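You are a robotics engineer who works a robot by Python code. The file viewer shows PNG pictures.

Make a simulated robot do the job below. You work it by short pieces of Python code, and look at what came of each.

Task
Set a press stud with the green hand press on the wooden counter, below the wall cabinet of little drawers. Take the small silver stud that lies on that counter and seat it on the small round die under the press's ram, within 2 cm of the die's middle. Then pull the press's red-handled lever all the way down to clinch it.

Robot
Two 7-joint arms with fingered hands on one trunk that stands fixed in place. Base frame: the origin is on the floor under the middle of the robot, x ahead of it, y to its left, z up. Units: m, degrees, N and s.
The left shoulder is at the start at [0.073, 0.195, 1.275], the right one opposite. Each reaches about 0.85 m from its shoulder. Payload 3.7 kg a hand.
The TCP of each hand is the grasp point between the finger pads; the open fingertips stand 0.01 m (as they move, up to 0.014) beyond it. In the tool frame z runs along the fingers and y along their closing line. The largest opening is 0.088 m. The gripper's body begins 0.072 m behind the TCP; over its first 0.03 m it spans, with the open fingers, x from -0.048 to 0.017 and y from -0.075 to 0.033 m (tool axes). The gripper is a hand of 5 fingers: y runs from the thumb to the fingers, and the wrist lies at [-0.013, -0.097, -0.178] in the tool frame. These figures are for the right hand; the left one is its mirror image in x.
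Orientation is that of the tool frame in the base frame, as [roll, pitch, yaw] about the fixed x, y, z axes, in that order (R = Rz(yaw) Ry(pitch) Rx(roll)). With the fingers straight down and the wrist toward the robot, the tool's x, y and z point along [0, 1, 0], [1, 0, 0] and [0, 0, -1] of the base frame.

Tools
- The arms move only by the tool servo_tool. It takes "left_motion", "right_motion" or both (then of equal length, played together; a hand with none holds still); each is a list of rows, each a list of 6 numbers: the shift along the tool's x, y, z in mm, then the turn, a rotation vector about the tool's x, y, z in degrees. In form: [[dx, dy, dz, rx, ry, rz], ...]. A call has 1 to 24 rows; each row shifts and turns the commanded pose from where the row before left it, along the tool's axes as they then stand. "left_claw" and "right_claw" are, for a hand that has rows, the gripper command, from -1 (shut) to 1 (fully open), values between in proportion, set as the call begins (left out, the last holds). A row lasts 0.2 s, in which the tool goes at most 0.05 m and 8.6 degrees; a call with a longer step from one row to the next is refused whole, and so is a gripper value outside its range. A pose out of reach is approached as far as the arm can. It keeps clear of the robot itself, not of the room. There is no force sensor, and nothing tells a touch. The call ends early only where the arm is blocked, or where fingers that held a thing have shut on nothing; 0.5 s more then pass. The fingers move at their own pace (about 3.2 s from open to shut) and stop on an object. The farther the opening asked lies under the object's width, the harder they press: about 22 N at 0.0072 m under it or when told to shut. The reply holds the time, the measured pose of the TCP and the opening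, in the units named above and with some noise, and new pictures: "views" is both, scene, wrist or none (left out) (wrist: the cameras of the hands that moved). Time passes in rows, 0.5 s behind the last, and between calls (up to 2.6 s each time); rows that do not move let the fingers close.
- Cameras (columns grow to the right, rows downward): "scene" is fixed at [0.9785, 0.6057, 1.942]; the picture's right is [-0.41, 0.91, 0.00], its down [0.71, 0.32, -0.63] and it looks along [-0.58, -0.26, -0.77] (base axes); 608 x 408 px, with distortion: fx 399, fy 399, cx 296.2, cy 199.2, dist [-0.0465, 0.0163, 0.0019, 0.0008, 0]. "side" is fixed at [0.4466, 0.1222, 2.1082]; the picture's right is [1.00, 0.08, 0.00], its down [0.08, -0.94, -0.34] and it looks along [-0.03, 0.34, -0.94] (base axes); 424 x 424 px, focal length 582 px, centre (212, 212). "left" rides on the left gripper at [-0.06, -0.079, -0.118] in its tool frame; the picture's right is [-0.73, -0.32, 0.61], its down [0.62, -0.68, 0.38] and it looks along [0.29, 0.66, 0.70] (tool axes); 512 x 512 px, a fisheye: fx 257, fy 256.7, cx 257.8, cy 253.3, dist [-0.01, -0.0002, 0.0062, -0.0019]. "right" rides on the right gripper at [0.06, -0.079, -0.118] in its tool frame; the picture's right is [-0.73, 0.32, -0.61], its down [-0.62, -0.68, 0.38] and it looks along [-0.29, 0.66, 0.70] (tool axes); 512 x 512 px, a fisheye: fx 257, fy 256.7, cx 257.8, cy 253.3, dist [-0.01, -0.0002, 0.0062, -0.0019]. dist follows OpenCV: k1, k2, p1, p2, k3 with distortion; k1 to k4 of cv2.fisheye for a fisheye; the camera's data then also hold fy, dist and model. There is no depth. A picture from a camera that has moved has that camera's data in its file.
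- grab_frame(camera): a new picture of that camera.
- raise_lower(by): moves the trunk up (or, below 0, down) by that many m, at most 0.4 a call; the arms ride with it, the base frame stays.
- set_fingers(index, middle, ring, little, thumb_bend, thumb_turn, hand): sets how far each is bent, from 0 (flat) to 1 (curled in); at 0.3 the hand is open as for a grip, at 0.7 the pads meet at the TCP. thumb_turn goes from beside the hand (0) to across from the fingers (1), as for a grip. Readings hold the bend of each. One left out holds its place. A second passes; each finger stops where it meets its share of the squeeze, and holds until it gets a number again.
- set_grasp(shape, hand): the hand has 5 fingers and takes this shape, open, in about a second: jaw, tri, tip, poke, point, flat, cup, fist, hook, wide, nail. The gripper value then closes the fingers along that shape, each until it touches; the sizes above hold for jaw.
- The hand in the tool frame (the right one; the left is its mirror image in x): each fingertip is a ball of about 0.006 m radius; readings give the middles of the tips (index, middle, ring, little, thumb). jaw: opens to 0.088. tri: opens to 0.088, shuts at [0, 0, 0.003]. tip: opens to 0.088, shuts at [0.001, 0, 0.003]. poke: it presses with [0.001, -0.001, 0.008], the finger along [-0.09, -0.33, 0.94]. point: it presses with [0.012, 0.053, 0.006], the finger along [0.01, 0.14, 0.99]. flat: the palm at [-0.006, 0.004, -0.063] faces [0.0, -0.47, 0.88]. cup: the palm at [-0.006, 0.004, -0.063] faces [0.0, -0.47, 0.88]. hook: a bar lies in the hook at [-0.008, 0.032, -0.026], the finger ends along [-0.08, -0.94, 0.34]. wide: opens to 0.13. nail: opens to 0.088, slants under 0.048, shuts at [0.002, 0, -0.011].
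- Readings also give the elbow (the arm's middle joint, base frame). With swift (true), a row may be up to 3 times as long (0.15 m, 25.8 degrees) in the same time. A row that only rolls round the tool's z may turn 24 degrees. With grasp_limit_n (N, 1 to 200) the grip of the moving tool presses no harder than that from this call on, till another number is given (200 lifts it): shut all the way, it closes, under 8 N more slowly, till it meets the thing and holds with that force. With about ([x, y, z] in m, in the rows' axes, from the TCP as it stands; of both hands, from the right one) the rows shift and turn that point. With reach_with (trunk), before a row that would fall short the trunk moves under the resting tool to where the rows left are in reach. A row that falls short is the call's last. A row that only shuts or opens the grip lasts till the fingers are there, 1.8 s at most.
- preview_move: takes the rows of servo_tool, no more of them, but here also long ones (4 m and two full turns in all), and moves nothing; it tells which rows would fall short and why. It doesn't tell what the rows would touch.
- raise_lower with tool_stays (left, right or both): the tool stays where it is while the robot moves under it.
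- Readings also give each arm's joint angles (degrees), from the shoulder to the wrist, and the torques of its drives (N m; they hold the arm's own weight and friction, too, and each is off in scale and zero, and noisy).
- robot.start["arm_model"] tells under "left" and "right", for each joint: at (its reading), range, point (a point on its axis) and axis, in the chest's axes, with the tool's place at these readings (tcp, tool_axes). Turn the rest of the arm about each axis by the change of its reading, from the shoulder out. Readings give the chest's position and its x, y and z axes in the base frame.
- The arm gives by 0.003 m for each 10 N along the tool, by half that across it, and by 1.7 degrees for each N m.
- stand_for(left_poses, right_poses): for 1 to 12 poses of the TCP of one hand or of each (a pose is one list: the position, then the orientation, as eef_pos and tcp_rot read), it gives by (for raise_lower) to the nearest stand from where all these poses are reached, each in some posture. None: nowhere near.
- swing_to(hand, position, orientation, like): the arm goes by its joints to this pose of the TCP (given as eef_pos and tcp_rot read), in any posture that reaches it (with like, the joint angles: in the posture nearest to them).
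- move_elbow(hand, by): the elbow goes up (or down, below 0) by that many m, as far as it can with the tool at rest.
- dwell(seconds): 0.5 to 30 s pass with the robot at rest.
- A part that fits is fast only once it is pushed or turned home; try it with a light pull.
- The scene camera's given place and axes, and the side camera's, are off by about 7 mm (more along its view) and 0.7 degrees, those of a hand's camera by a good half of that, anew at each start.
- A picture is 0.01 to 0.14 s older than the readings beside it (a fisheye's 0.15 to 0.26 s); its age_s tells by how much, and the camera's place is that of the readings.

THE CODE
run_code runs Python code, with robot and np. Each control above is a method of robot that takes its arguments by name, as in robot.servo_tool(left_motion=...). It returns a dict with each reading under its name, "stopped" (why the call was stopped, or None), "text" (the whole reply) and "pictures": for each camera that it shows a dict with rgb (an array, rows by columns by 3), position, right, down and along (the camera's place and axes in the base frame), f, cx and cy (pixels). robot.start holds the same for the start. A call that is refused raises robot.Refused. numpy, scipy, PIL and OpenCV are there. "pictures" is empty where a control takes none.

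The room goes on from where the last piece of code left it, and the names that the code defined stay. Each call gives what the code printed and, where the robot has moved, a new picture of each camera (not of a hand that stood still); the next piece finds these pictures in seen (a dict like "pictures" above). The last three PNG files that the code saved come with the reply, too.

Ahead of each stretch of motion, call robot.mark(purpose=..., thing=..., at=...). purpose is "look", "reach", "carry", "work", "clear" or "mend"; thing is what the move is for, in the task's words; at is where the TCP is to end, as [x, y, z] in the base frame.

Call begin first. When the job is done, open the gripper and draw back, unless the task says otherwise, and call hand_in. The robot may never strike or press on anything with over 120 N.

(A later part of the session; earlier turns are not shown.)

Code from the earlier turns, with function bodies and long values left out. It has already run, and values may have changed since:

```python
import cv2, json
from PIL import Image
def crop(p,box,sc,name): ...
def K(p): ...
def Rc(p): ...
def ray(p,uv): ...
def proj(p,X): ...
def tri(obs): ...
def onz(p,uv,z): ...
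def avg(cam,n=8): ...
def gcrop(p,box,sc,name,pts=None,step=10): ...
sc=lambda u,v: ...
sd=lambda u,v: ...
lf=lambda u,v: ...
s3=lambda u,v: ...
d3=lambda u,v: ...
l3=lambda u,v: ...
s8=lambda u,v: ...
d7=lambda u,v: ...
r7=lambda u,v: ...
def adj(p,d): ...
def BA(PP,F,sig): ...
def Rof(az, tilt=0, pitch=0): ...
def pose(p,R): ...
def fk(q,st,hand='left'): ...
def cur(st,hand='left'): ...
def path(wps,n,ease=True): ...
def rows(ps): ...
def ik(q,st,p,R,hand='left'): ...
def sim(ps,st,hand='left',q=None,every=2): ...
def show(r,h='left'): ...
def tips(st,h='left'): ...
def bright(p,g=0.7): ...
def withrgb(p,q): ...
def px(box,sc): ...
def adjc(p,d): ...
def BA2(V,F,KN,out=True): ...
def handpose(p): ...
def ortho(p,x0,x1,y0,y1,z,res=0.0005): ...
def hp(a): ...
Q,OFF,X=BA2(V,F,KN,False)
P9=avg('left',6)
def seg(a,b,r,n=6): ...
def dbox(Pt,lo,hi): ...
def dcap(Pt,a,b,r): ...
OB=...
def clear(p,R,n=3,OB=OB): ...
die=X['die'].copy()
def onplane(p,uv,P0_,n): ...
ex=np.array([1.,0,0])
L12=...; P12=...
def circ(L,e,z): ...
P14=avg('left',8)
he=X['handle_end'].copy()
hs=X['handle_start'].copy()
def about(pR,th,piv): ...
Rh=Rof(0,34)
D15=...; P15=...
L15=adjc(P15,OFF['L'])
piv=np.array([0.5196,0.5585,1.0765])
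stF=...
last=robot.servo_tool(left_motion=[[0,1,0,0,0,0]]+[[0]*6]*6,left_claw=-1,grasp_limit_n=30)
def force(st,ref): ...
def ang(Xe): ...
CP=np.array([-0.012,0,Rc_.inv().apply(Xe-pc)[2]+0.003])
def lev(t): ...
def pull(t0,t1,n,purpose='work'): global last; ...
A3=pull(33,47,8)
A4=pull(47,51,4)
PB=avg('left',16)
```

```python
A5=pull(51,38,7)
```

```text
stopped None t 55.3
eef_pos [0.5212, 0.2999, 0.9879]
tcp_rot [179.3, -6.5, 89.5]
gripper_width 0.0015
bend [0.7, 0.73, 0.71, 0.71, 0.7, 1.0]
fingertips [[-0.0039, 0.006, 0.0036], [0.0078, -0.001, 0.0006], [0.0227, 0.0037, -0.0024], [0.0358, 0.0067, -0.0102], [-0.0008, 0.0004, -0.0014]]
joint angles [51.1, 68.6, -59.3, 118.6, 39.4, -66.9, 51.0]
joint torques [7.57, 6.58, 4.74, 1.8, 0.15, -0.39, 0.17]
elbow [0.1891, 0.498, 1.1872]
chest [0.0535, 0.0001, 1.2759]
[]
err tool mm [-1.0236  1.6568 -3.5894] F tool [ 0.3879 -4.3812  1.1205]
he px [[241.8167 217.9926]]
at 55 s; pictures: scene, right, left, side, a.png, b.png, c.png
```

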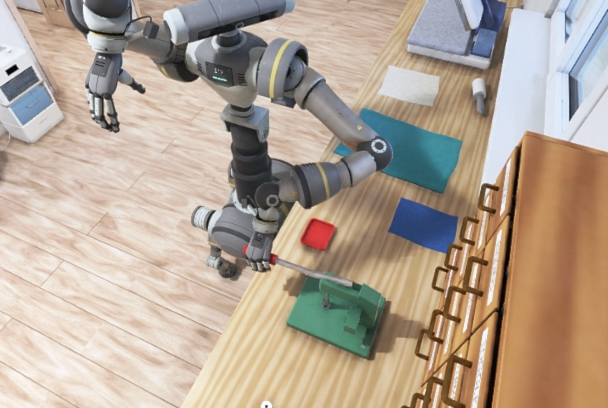

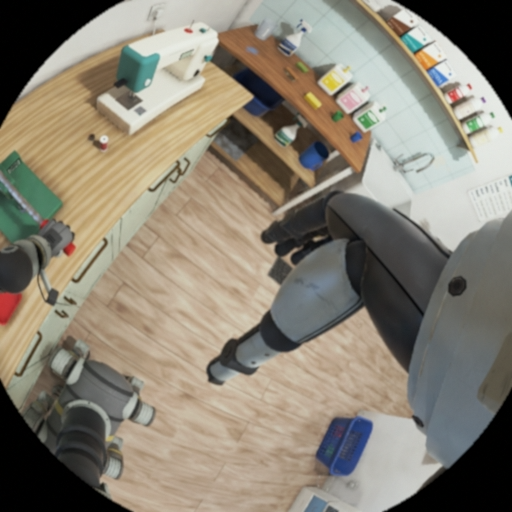

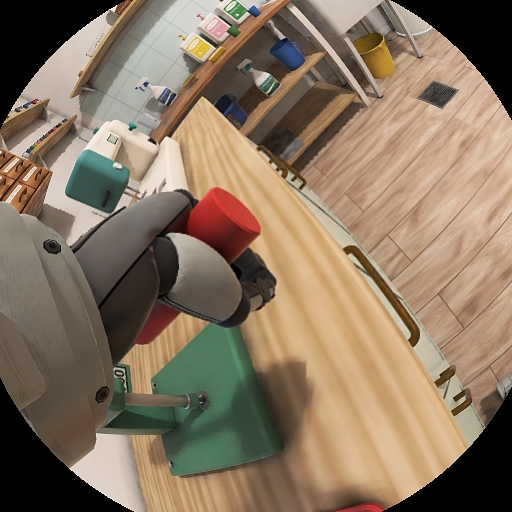

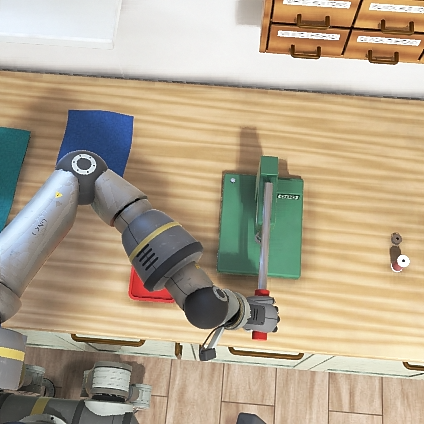

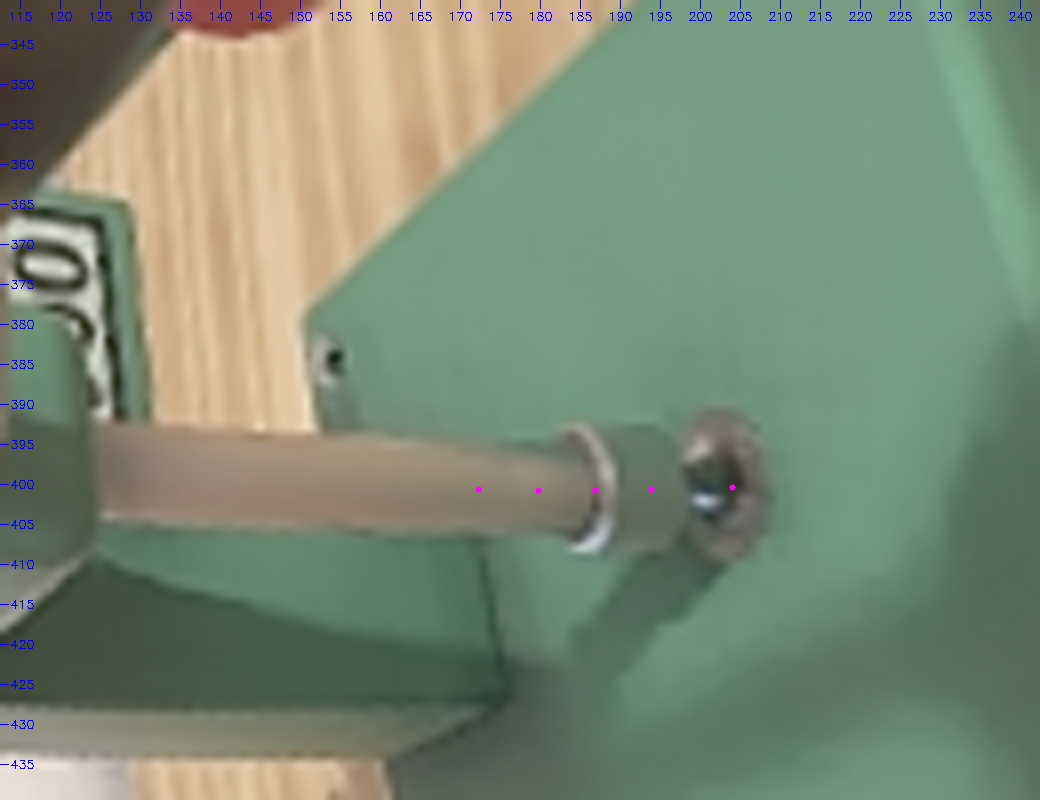

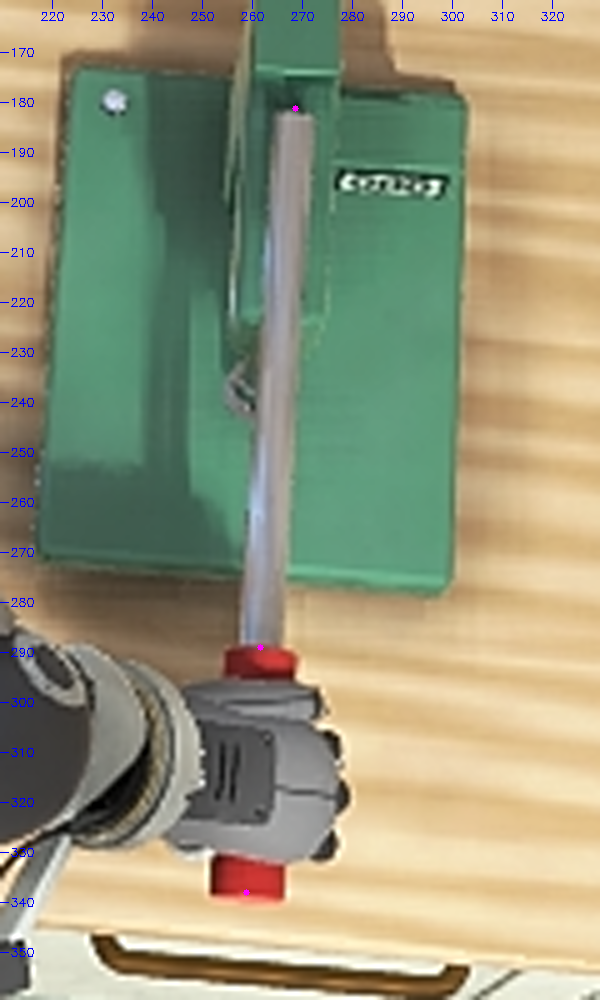

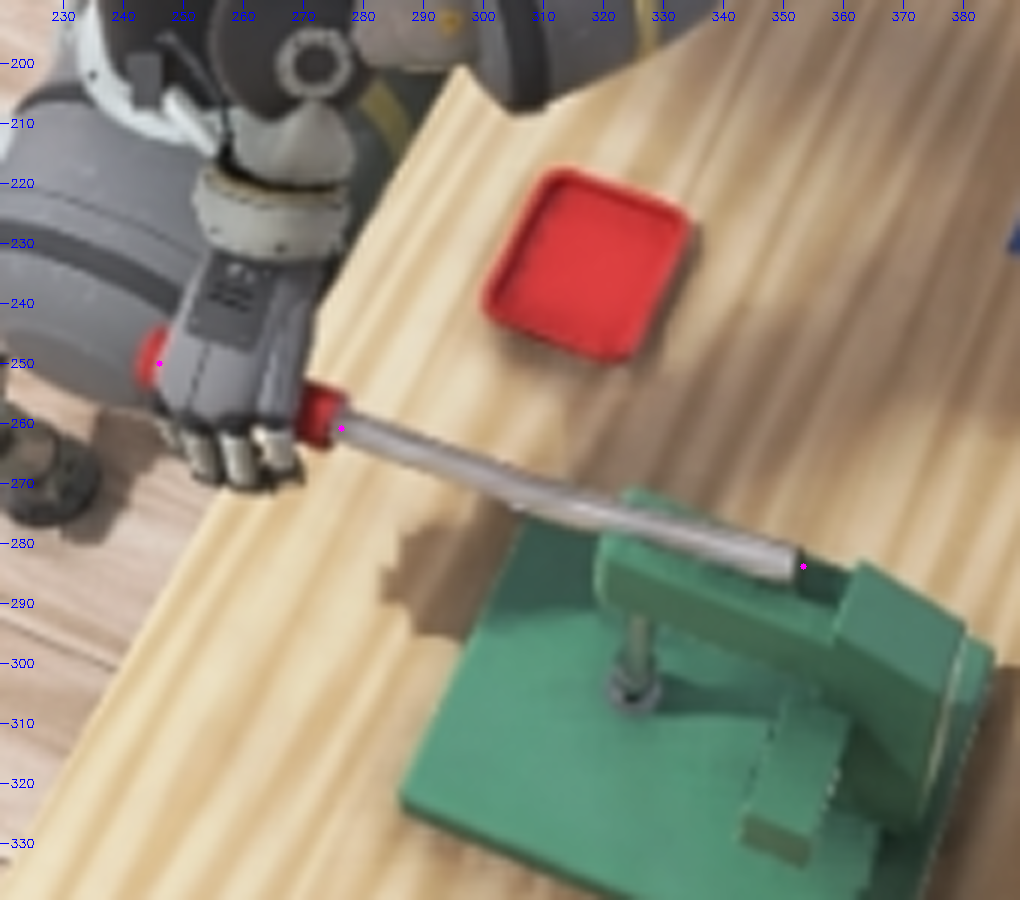

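```python
A6=pull(38,-0.5,15)
Image.fromarray(np.vstack([cv2.resize(D['rgb'][188:205,272:304],None,fx=20,fy=20,interpolation=cv2.INTER_CUBIC) for D in (D15,A6[1])])).save('d.png')
gcrop(bright(A6[0]),(100,365,210,440),9,'a.png',step=5)
```

```text
stopped None t 58.7
eef_pos [0.5214, 0.3073, 1.1626]
tcp_rot [179.2, 25.3, 89.6]
gripper_width 0.0015
bend [0.7, 0.73, 0.71, 0.71, 0.7, 1.0]
fingertips [[-0.0039, 0.006, 0.0036], [0.0078, -0.001, 0.0006], [0.0227, 0.0037, -0.0024], [0.0358, 0.0067, -0.0102], [-0.0008, 0.0004, -0.0014]]
joint angles [58.7, 80.0, -42.5, 112.8, 88.4, -59.0, 38.9]
joint torques [10.29, 6.38, 8.17, 0.71, -0.24, 0.69, 0.16]
elbow [0.1465, 0.5196, 1.2456]
chest [0.0536, 0.0004, 1.2759]
[]
err tool mm [0.2464 0.6706 0.5051] F tool [-0.3594  1.401  -1.3304]
he px [[233.5559 207.5929]]
at 59 s; pictures: scene, left, side, c.png, d.png, a.png
```

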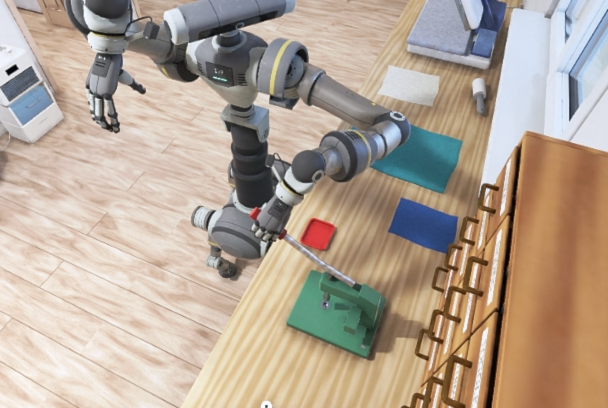

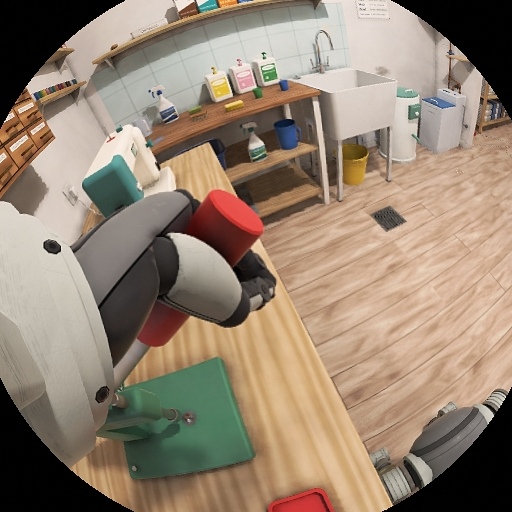

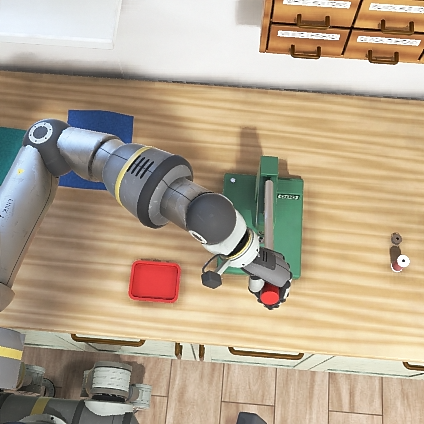

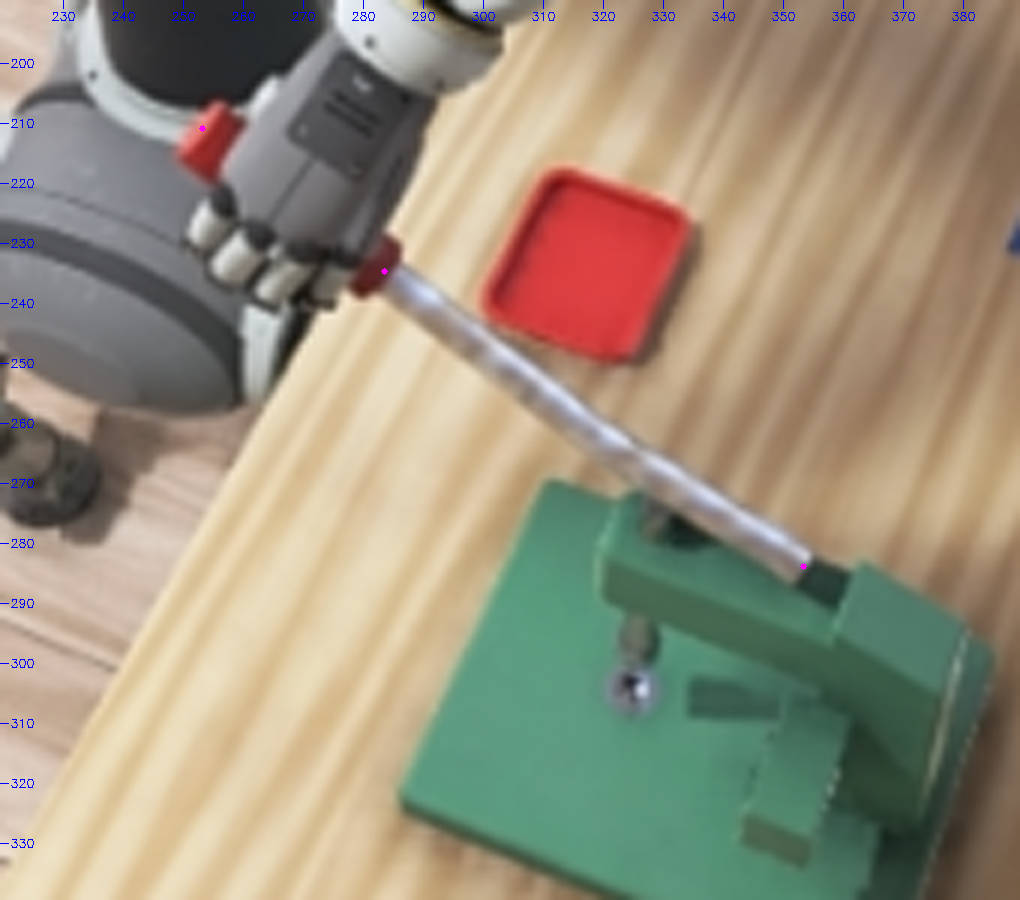

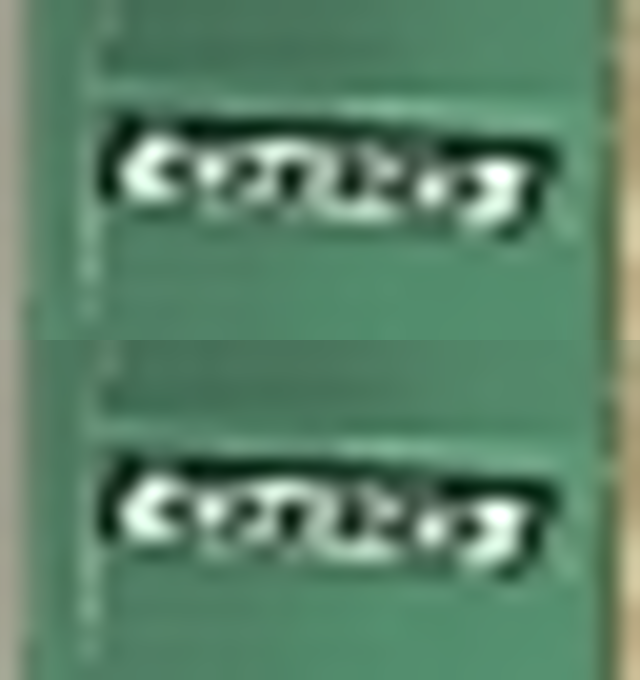

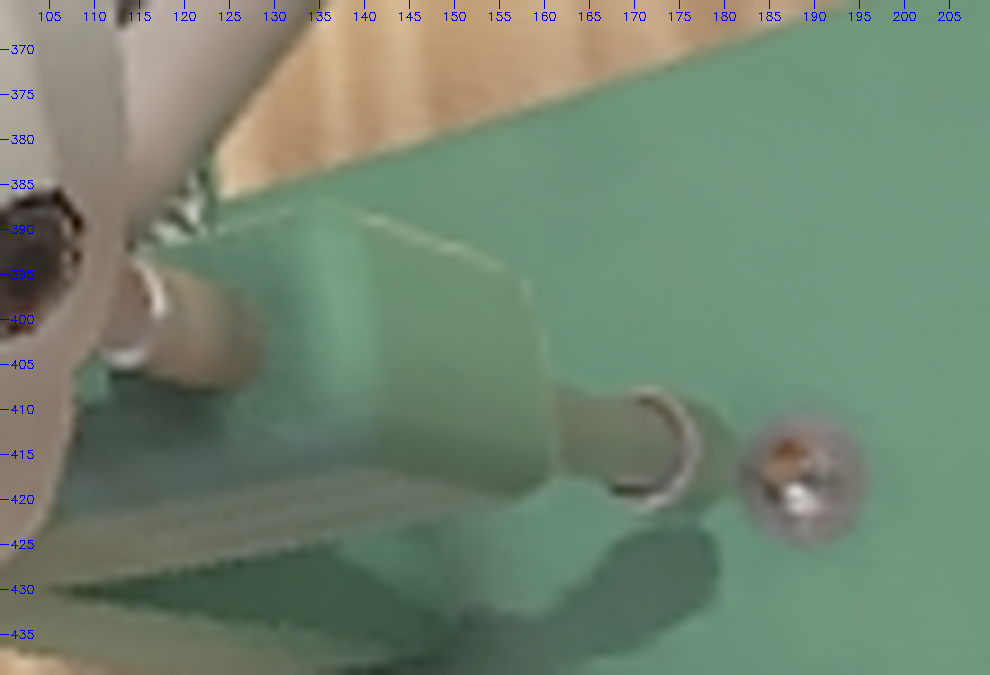

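```python
Dn=avg('side',12)
print(np.abs(Dn['rgb'][193:200,277:300].astype(int)-D15['rgb'][193:200,277:300]).max())
gcrop(bright(P14,.6),(235,268,287,315),20,'a.png',step=5)
gcrop(bright(P9,.6),(244,270,280,306),24,'b.png',step=5)
gcrop(bright(P15,.6),(262,215,302,272),18,'c.png',step=5)
```

```text
4
at 59 s; pictures: a.png, b.png, c.png
```

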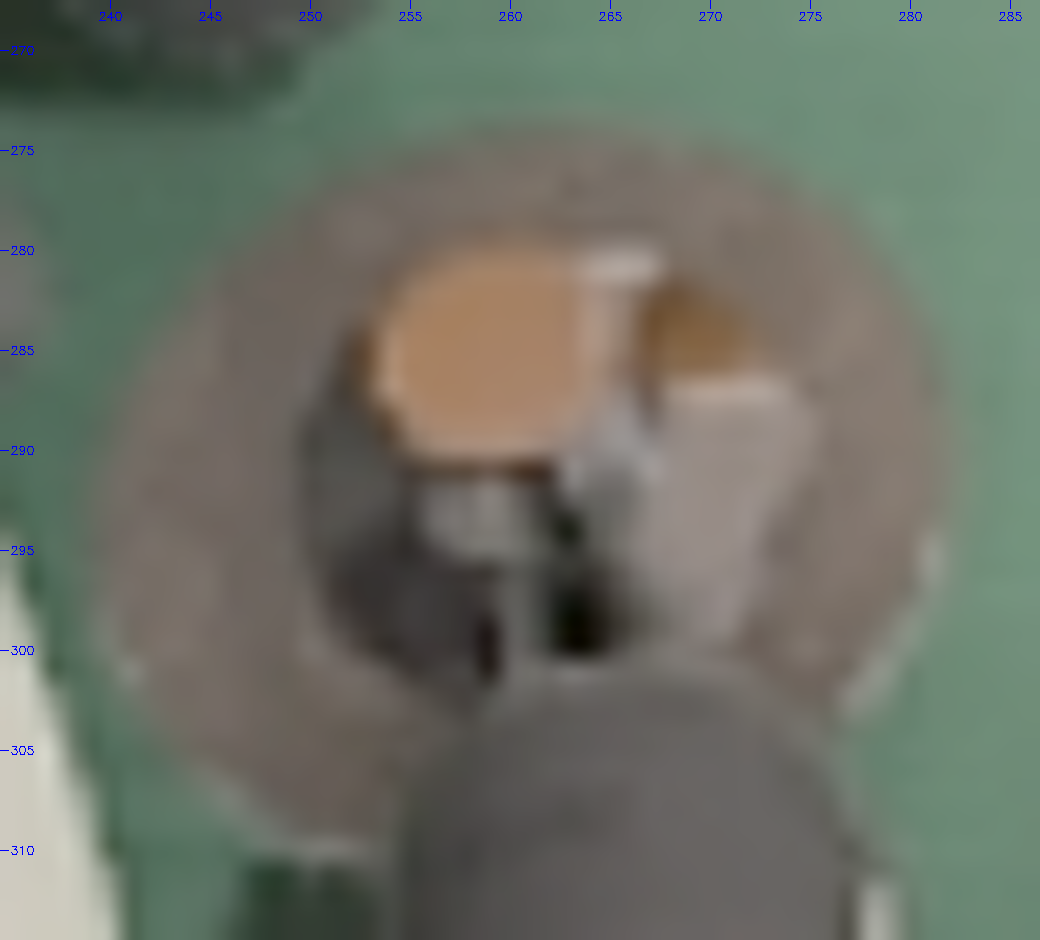

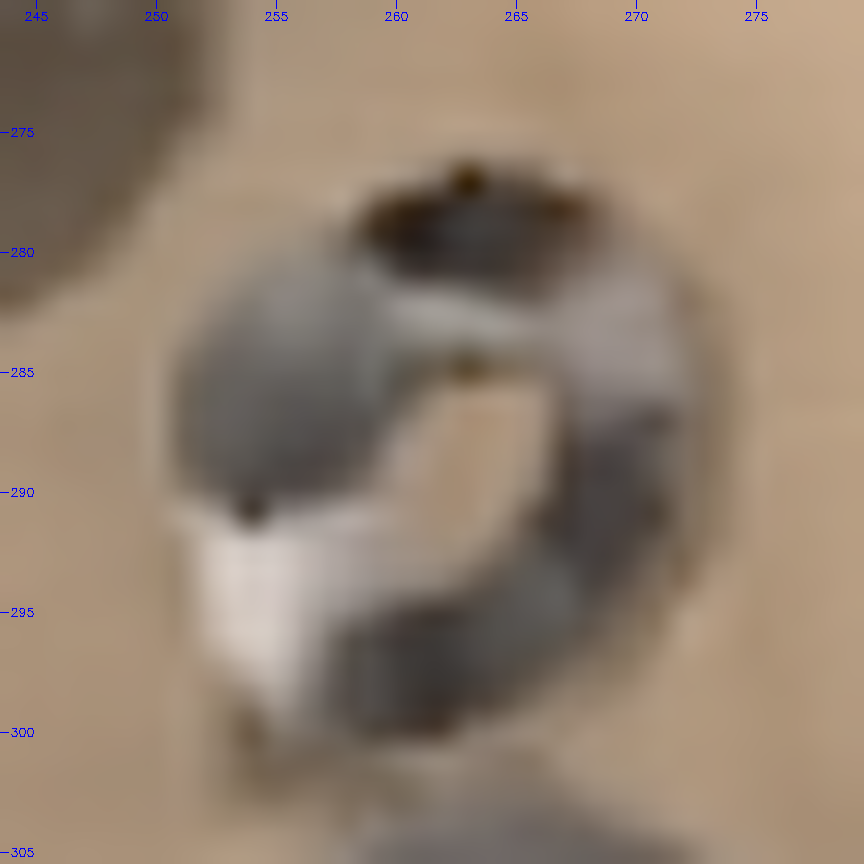

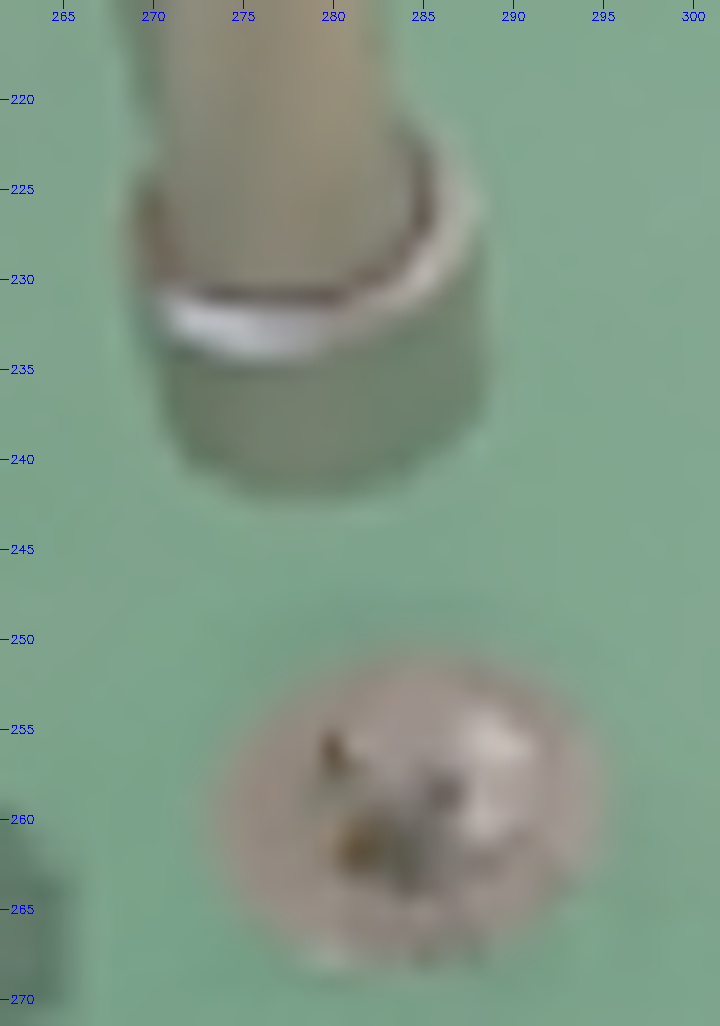

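```python
def height(L,base_uv,top_uv,z):
    b=onz(L,base_uv,z);zs=np.arange(0,0.07,0.0001);e=np.linalg.norm(proj(L,b+np.c_[0*zs,0*zs,zs])-top_uv,axis=1);return zs[e.argmin()],e.min()
L14=adjc(P14,OFF['L']);L9=adjc(P9,OFF['L'])
print('stud',height(L14,(262,291.4),(259.3,285),.905),height(L9,(262.4,288.5),(255.6,285.3),.88))
print('ram0',height(L15,(284.2,259.5),(279.6,234.6),.908),height(L15,(284.2,259.5),(278,225.3),.908))
print('ram0 P12',height(L12,(288.3,284.8),(278.3,241.2),.905),height(L12,(288.3,284.8),(275.3,224),.905))
def over(P,box,sc,cs,name):
    L=adjc(P,OFF['L']);x0,y0,x1,y1=box
    im=cv2.resize(bright(P,.6)['rgb'][y0:y1,x0:x1],None,fx=sc,fy=sc,interpolation=cv2.INTER_CUBIC).copy()
    for c,r,col in cs:
        a=np.linspace(0,2*np.pi,48);uv=proj(L,c+r*np.c_[np.cos(a),np.sin(a),0*a])
        for u,v in uv: cv2.circle(im,(int((u-x0+.5)*sc),int((v-y0+.5)*sc)),1,col,-1)
    Image.fromarray(im).save(name)
ez=np.array([0,0,1.])
b=onz(L12,(288.3,284.9),.906)
over(P12,(245,200,320,310),9,[(b,.0125,(255,0,0)),(b+ez*.041,.009,(0,0,255)),(b+ez*.054,.009,(0,0,255))],'a.png')
b=onplane(adjc(PB,OFF['L']),(217.1,394.7),die,np.array([0,1.,0]))
over(PB,(190,375,235,415),22,[(b,.0125,(255,0,0)),(b+ez*.0065,.009,(0,0,255)),(b+ez*.0195,.009,(0,0,255))],'b.png')
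b=onplane(adjc(A3[0],OFF['L']),(210.1,395.3),die,np.array([0,1.,0]))
over(A3[0],(183,375,228,415),22,[(b,.0125,(255,0,0)),(b+ez*.0065,.009,(0,0,255)),(b+ez*.0195,.009,(0,0,255))],'c.png')
```

```text
stud (np.float64(0.007200000000000001), np.float64(0.31703356534090665)) (np.float64(0.006500000000000001), np.float64(0.03005252538877716))
ram0 (np.float64(0.0422), np.float64(0.2794185990082704)) (np.float64(0.0558), np.float64(0.5359758977599104))
ram0 P12 (np.float64(0.043500000000000004), np.float64(1.3805639233487348)) (np.float64(0.0562), np.float64(0.8595788607794662))
at 59 s; pictures: a.png, b.png, c.png
```

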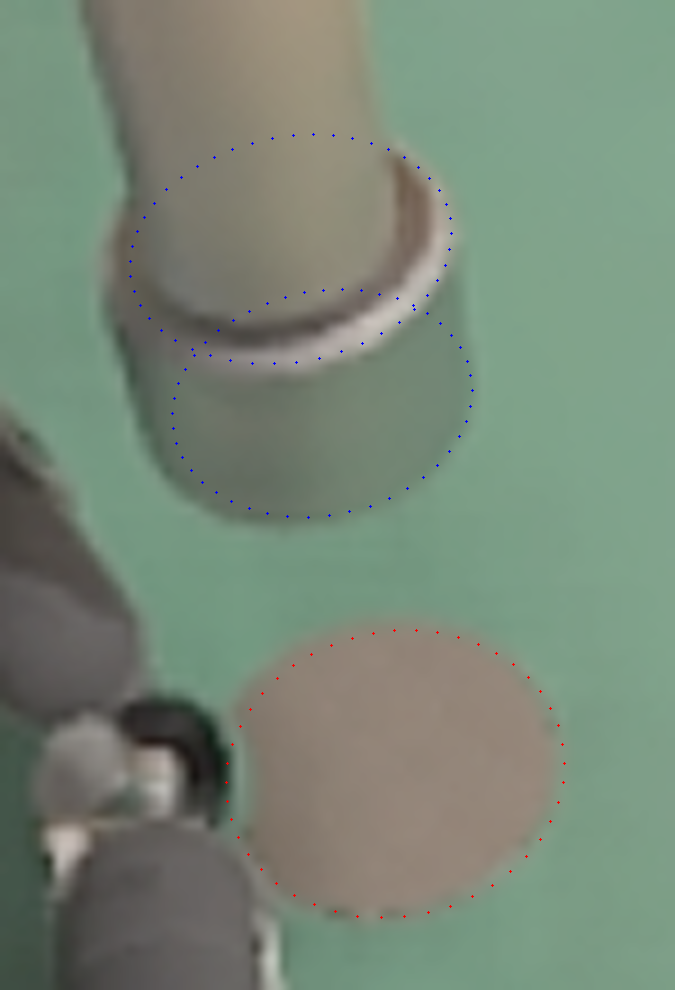

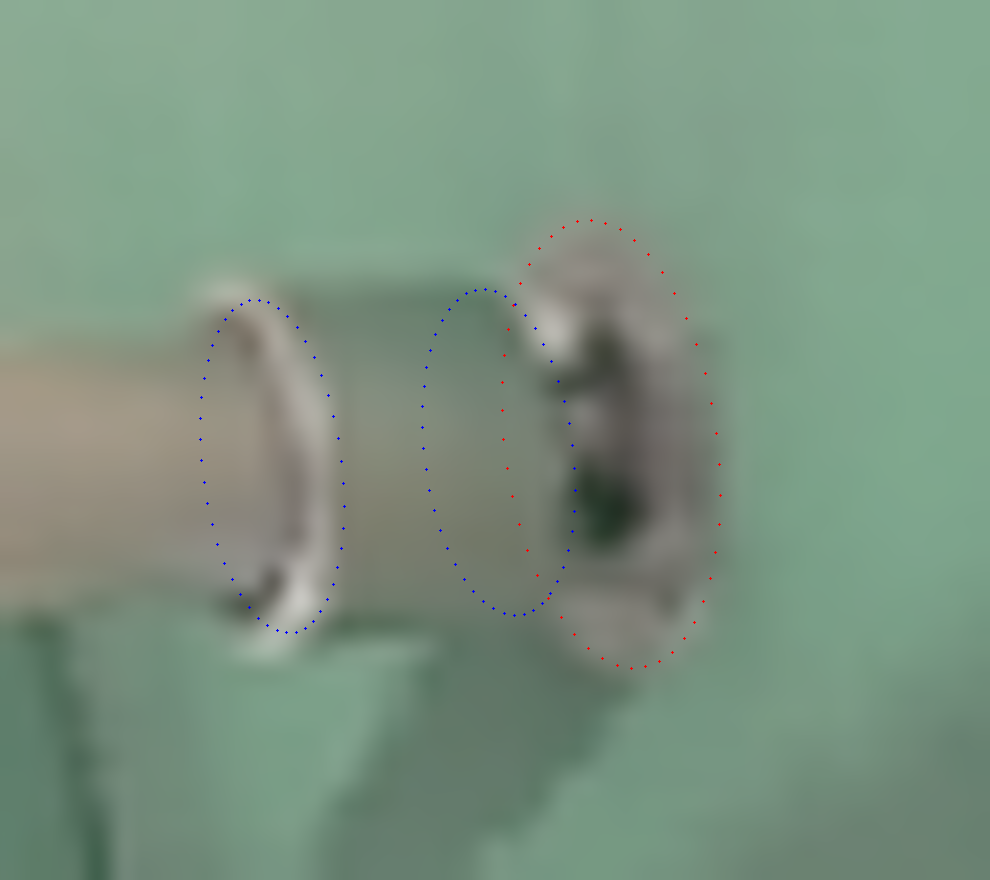

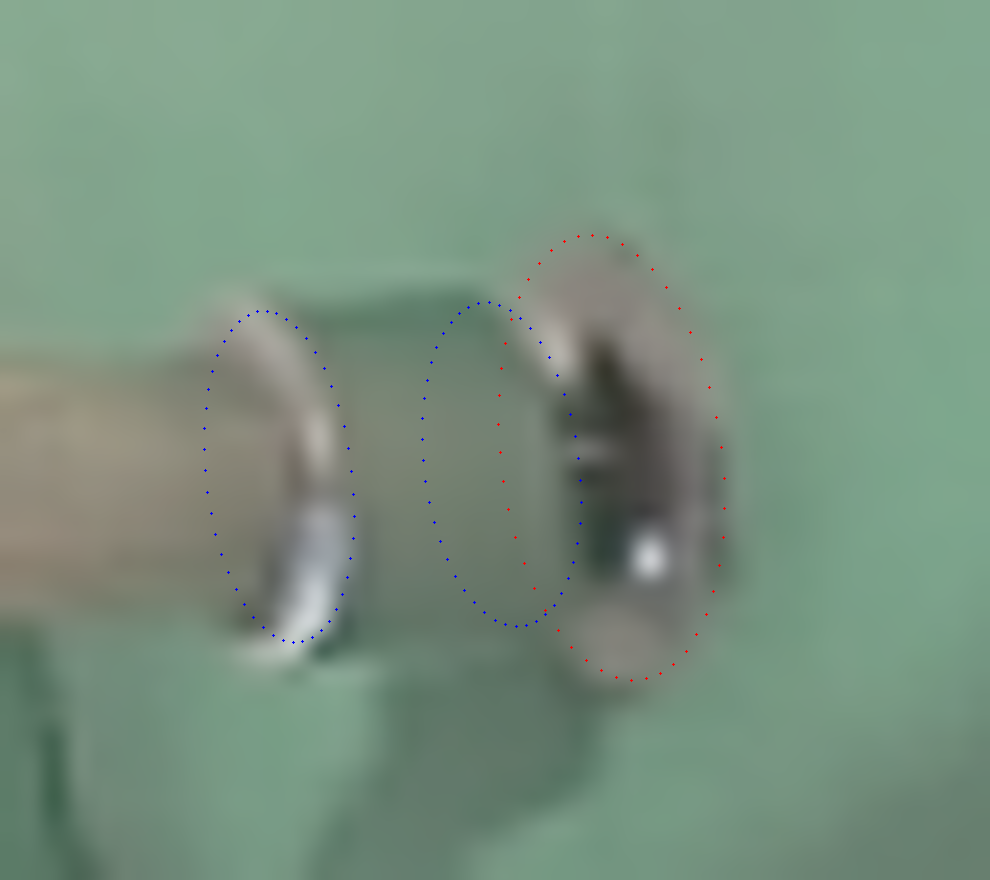

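```python
lev0=lev
def lev(t):
    if t<=45: return lev0(t)
    p,R=lev0(45);c=p+R.apply(CP);v=np.cross([1,0,0],c-piv)
    return (p+v*np.radians(t-45),R)
def stroke(ts,purpose='work'):
    global last
    ps=[lev(t) for t in ts]
    robot.mark(purpose=purpose,thing="red-handled lever",at=ps[-1][0].tolist())
    last=robot.servo_tool(left_motion=rows(ps));show(last)
    Pn=avg('left',10);pn,Rn=handpose(Pn)
    print('err tool mm',ps[-1][1].inv().apply(pn-ps[-1][0])*1000,'F tool',Rn.inv().apply(force(last,stF)))
    Dn=avg('side',8);Sn=avg('scene',8)
    Image.fromarray(np.rot90(cv2.resize(bright(Pn,.7)['rgb'][340:450,105:245],None,fx=7,fy=7,interpolation=cv2.INTER_LANCZOS4),-1).copy()).save('a.png')
    pts=[about((x,Rh),t,piv)[0] for x in (he,hs) for t in (44,48)]
    gcrop(Dn,(235,170,310,260),9,'b.png')
    gcrop(Sn,(235,235,365,320),8,'c.png',pts=proj(Q['scene'],pts))
    return Pn,Dn,Sn
B1=stroke([-0.5,1,3.5,7,11,15,19,23,27,31,34.5,37.5,40,42,43.5,45,46.5,48,49.5,51,52.3,53.3,54],'mend')
```

```text
stopped stopped in row 22 (left hand): the arm was blocked; the commanded pose is now the measured one t 64.4
eef_pos [0.5266, 0.3118, 0.9581]
tcp_rot [176.6, -12.9, 89.3]
gripper_width 0.0013
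bend [0.7, 0.73, 0.71, 0.71, 0.68, 1.0]
fingertips [[-0.0053, 0.0048, 0.0031], [0.0093, -0.003, -0.0006], [0.0227, 0.0037, -0.0024], [0.0358, 0.0067, -0.0102], [-0.0008, 0.0015, -0.0024]]
joint angles [48.5, 67.2, -62.5, 117.2, 28.4, -66.0, 52.4]
joint torques [8.07, 7.52, 4.87, 0.54, -0.3, -0.59, 0.02]
elbow [0.1896, 0.4934, 1.1714]
chest [0.053, -0.0004, 1.2758]
['stopped in row 22 (left hand): the arm was blocked; the commanded pose is now the measured one']
err tool mm [ -1.8444   4.8237 -47.6071] F tool [ 2.4302 -2.8477  1.4114]
at 64 s; pictures: scene, left, side, a.png, b.png, c.png
```

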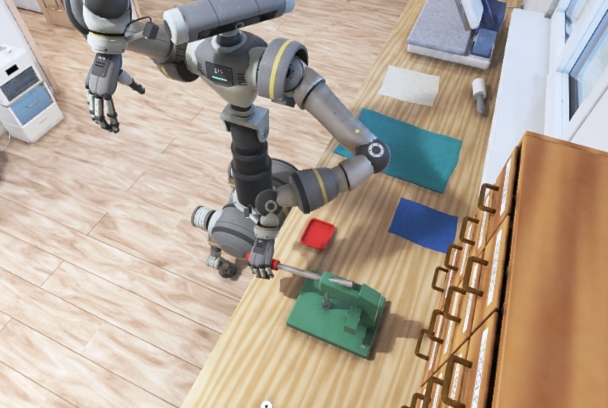

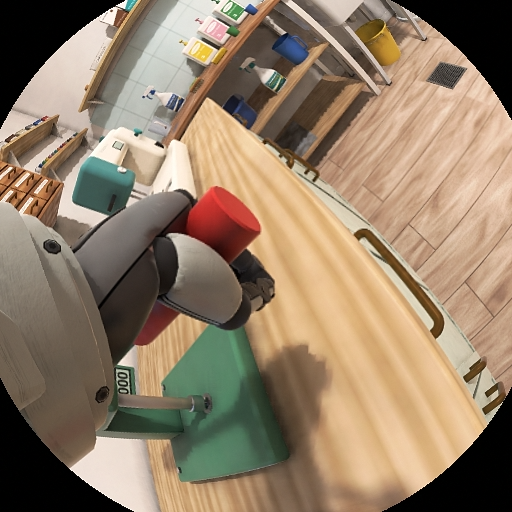

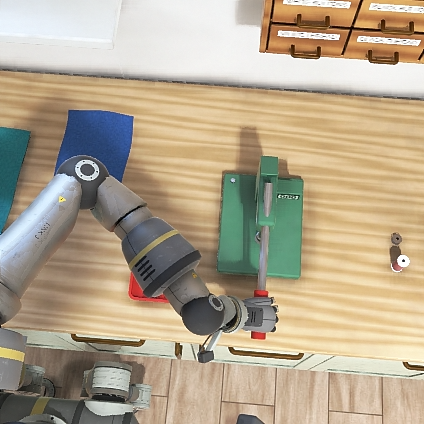

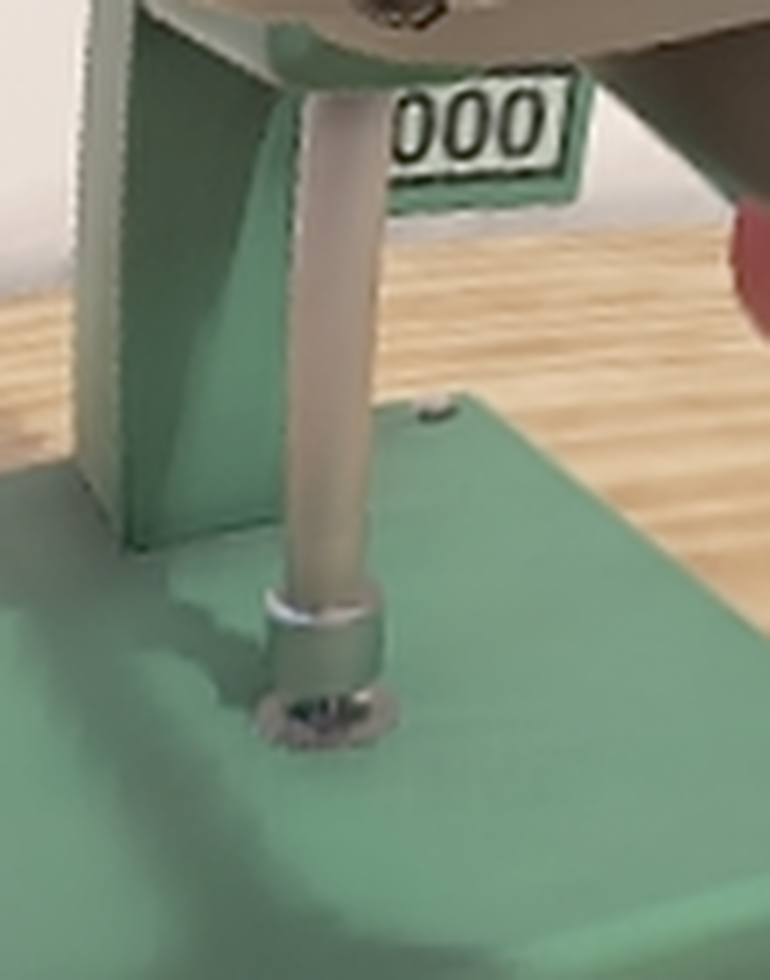

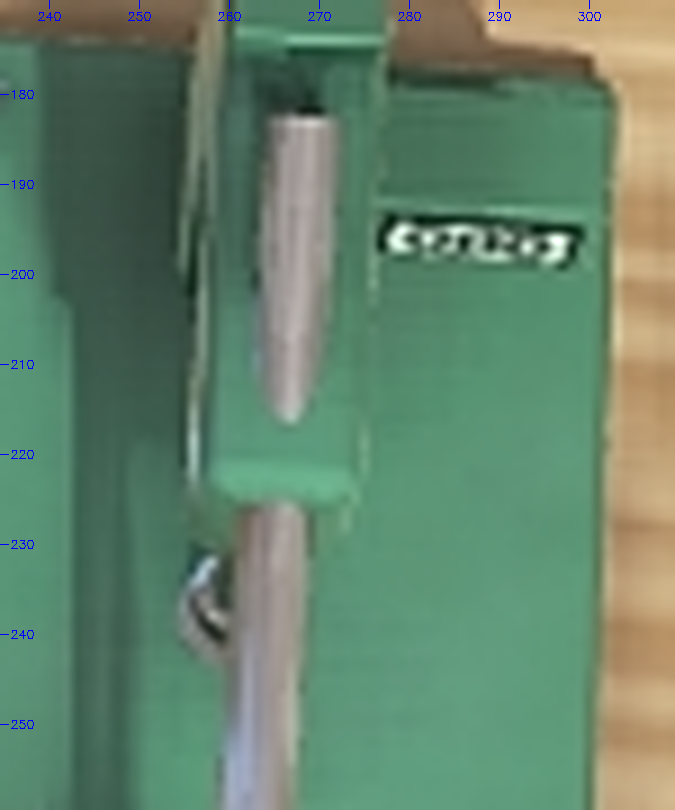

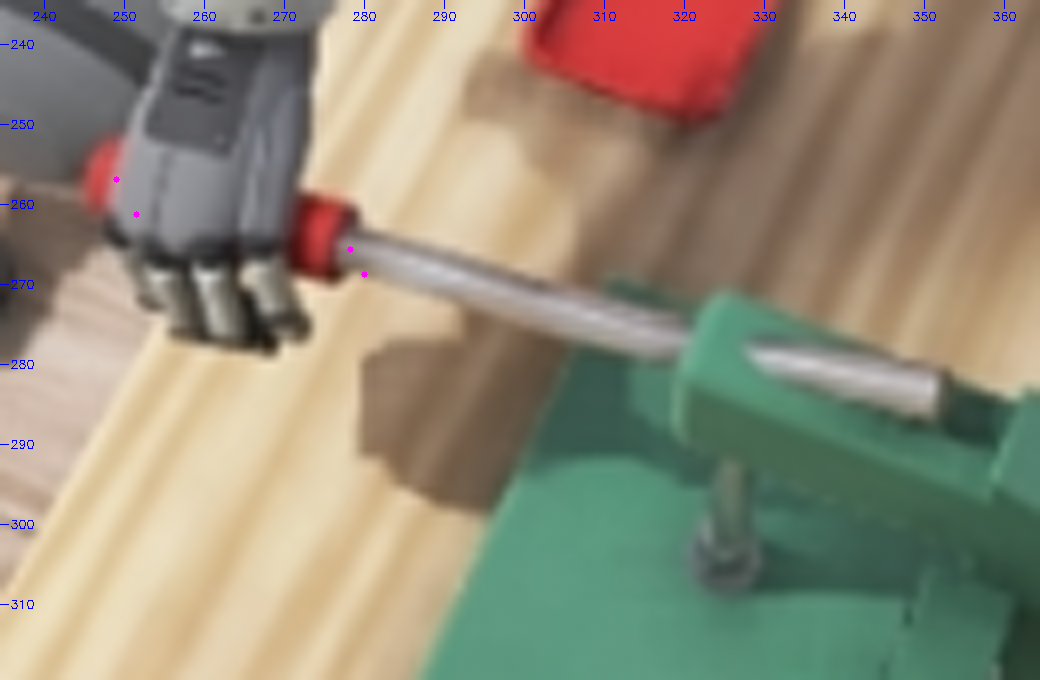

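```python
def vort(P,c,res=0.0001):
    L=adjc(P,OFF['L']);b=onplane(L,c,die,np.array([0,1.,0]))
    v=b-L['position'];v[2]=0;v/=np.linalg.norm(v);s=np.cross(v,ez)
    xs=np.arange(-.02,.02,res);zs=np.arange(.035,-.012,-res);G=np.stack(np.meshgrid(xs,zs),-1).reshape(-1,2)
    uv=proj(L,b-v*.01+G[:,:1]*s+G[:,1:]*ez).reshape(len(zs),len(xs),2).astype(np.float32)
    return cv2.remap(bright(P,.6)['rgb'],uv[...,0],uv[...,1],cv2.INTER_LANCZOS4)
PC=avg('left',16)
ims=[vort(PC,(207.4,403.2)),vort(A3[0],(210.1,395.3)),vort(PB,(217.1,394.7))]
im=np.hstack(ims).copy()
for y in range(0,470,50): im[y,::8]=(255,0,0)
Image.fromarray(im).save('a.png')
for k in ims:
    pr=k[:,170:230].astype(float).mean(1);rg=pr[:,0]-pr[:,1];d=np.gradient(cv2.GaussianBlur(rg[:,None],(0,0),4)[:,0]);l=np.gradient(cv2.GaussianBlur(pr.mean(1)[:,None],(0,0),3)[:,0])
    e=330+d[330:400].argmin();t=120+l[120:190].argmin();print(e,t,(e-t)/10)
for D in (B1[1],A3[1],A4[1]):
    a=D['rgb'][184:220,260:274].astype(float);print((a[...,0]-a[...,1]).sum())
```

```text
349 125 22.4
363 142 22.1
361 145 21.6
-10959.0
-11633.0
-12255.0
at 64 s; pictures: a.png
```

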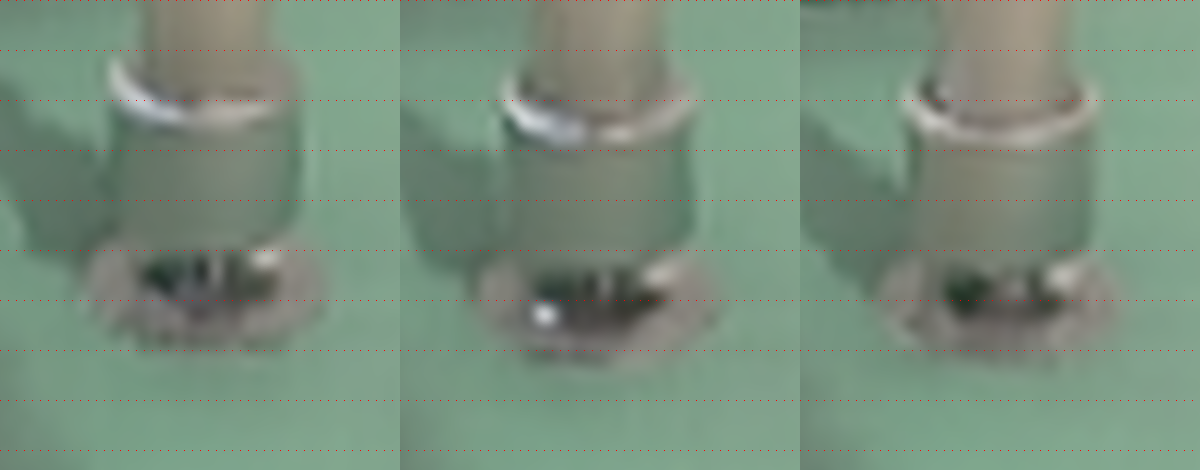

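```python
pc2,Rc2=handpose(PC)
u=np.linspace(0,1,17);u=0.5*u+0.5*(3*u**2-2*u**3)
ps=[about((pc2,Rc2),-45*x,piv) for x in u]
robot.mark(purpose="clear",thing="red-handled lever",at=ps[-1][0].tolist())
last=robot.servo_tool(left_motion=rows(ps),left_claw=1);show(last)
pe,Re=ps[-1]
if last['stopped'] is None and last['left_gripper_width']>0.06:
    w1=pe+Re.apply([0,0,-0.06]);w2=pe+Re.apply([0,-0.004,-0.105]);end=np.array([0.42,0.37,1.31])
    ps=path([(pe,Re),(w1,Re),(w2,Re),(end,Rof(0,20))],12)
    pv=robot.preview_move(left_motion=rows(ps))['text'];print(pv)
    ft=np.array(last['left_fingertips']);c=min(OB['handle'](p+R.apply(ft)).min()-.007 for p,R in path([(pe,Re),(w1,Re),(w2,Re),(end,Rof(0,20))],60));print('clear',c)
    if pv.startswith('every row') and c>0.012:
        robot.mark(purpose="clear",thing="red-handled lever",at=end.tolist())
        last=robot.servo_tool(left_motion=rows(ps));show(last)
PE=avg('left',8);DE=avg('side',8);SE=avg('scene',8)
u,v=proj(adjc(PE,OFF['L']),die)[0].astype(int)
gcrop(bright(PE),(u-60,v-50,u+50,v+50),8,'a.png')
gcrop(DE,(235,170,310,260),10,'b.png')
gcrop(SE,(300,260,370,335),12,'c.png')
```

```text
stopped None t 68.1
eef_pos [0.5259, 0.3019, 1.1638]
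tcp_rot [176.0, 32.3, 89.6]
gripper_width 0.0805
bend [0.3, 0.3, 0.3, 0.3, 0.36, 0.97]
fingertips [[-0.0047, 0.0492, 0.0018], [0.0089, 0.0499, 0.0043], [0.0231, 0.0501, 0.0002], [0.0362, 0.0477, -0.0162], [-0.0002, -0.0513, 0.0009]]
joint angles [55.8, 82.5, -43.2, 113.0, 92.5, -49.4, 39.3]
joint torques [9.25, 7.6, 7.78, 1.0, -0.11, 0.48, 0.04]
elbow [0.1367, 0.523, 1.2525]
chest [0.0539, 0.0003, 1.2758]
[]
every row is in reach
left fingertips at the last pose, as now bent (base frame): [[0.472, 0.365, 1.306], [0.472, 0.377, 1.299], [0.472, 0.392, 1.298], [0.47, 0.41, 1.309], [0.371, 0.369, 1.306]]
clear 0.02878149592118684
stopped None t 71.2
eef_pos [0.4207, 0.3725, 1.307]
tcp_rot [-179.4, 19.8, 90.8]
gripper_width 0.0805
bend [0.3, 0.3, 0.3, 0.3, 0.36, 0.97]
fingertips [[-0.0047, 0.0492, 0.0018], [0.0089, 0.0499, 0.0043], [0.0231, 0.0501, 0.0002], [0.0362, 0.0477, -0.0162], [-0.0002, -0.0513, 0.0009]]
joint angles [70.4, 92.6, -29.7, 113.0, 105.7, -81.6, 33.0]
joint torques [5.8, 5.64, 6.4, -0.31, 0.04, 0.4, 0.01]
elbow [0.0835, 0.5312, 1.2978]
chest [0.0538, 0.0002, 1.2758]
[]
at 75 s; pictures: scene, left, side, a.png, b.png, c.png
```

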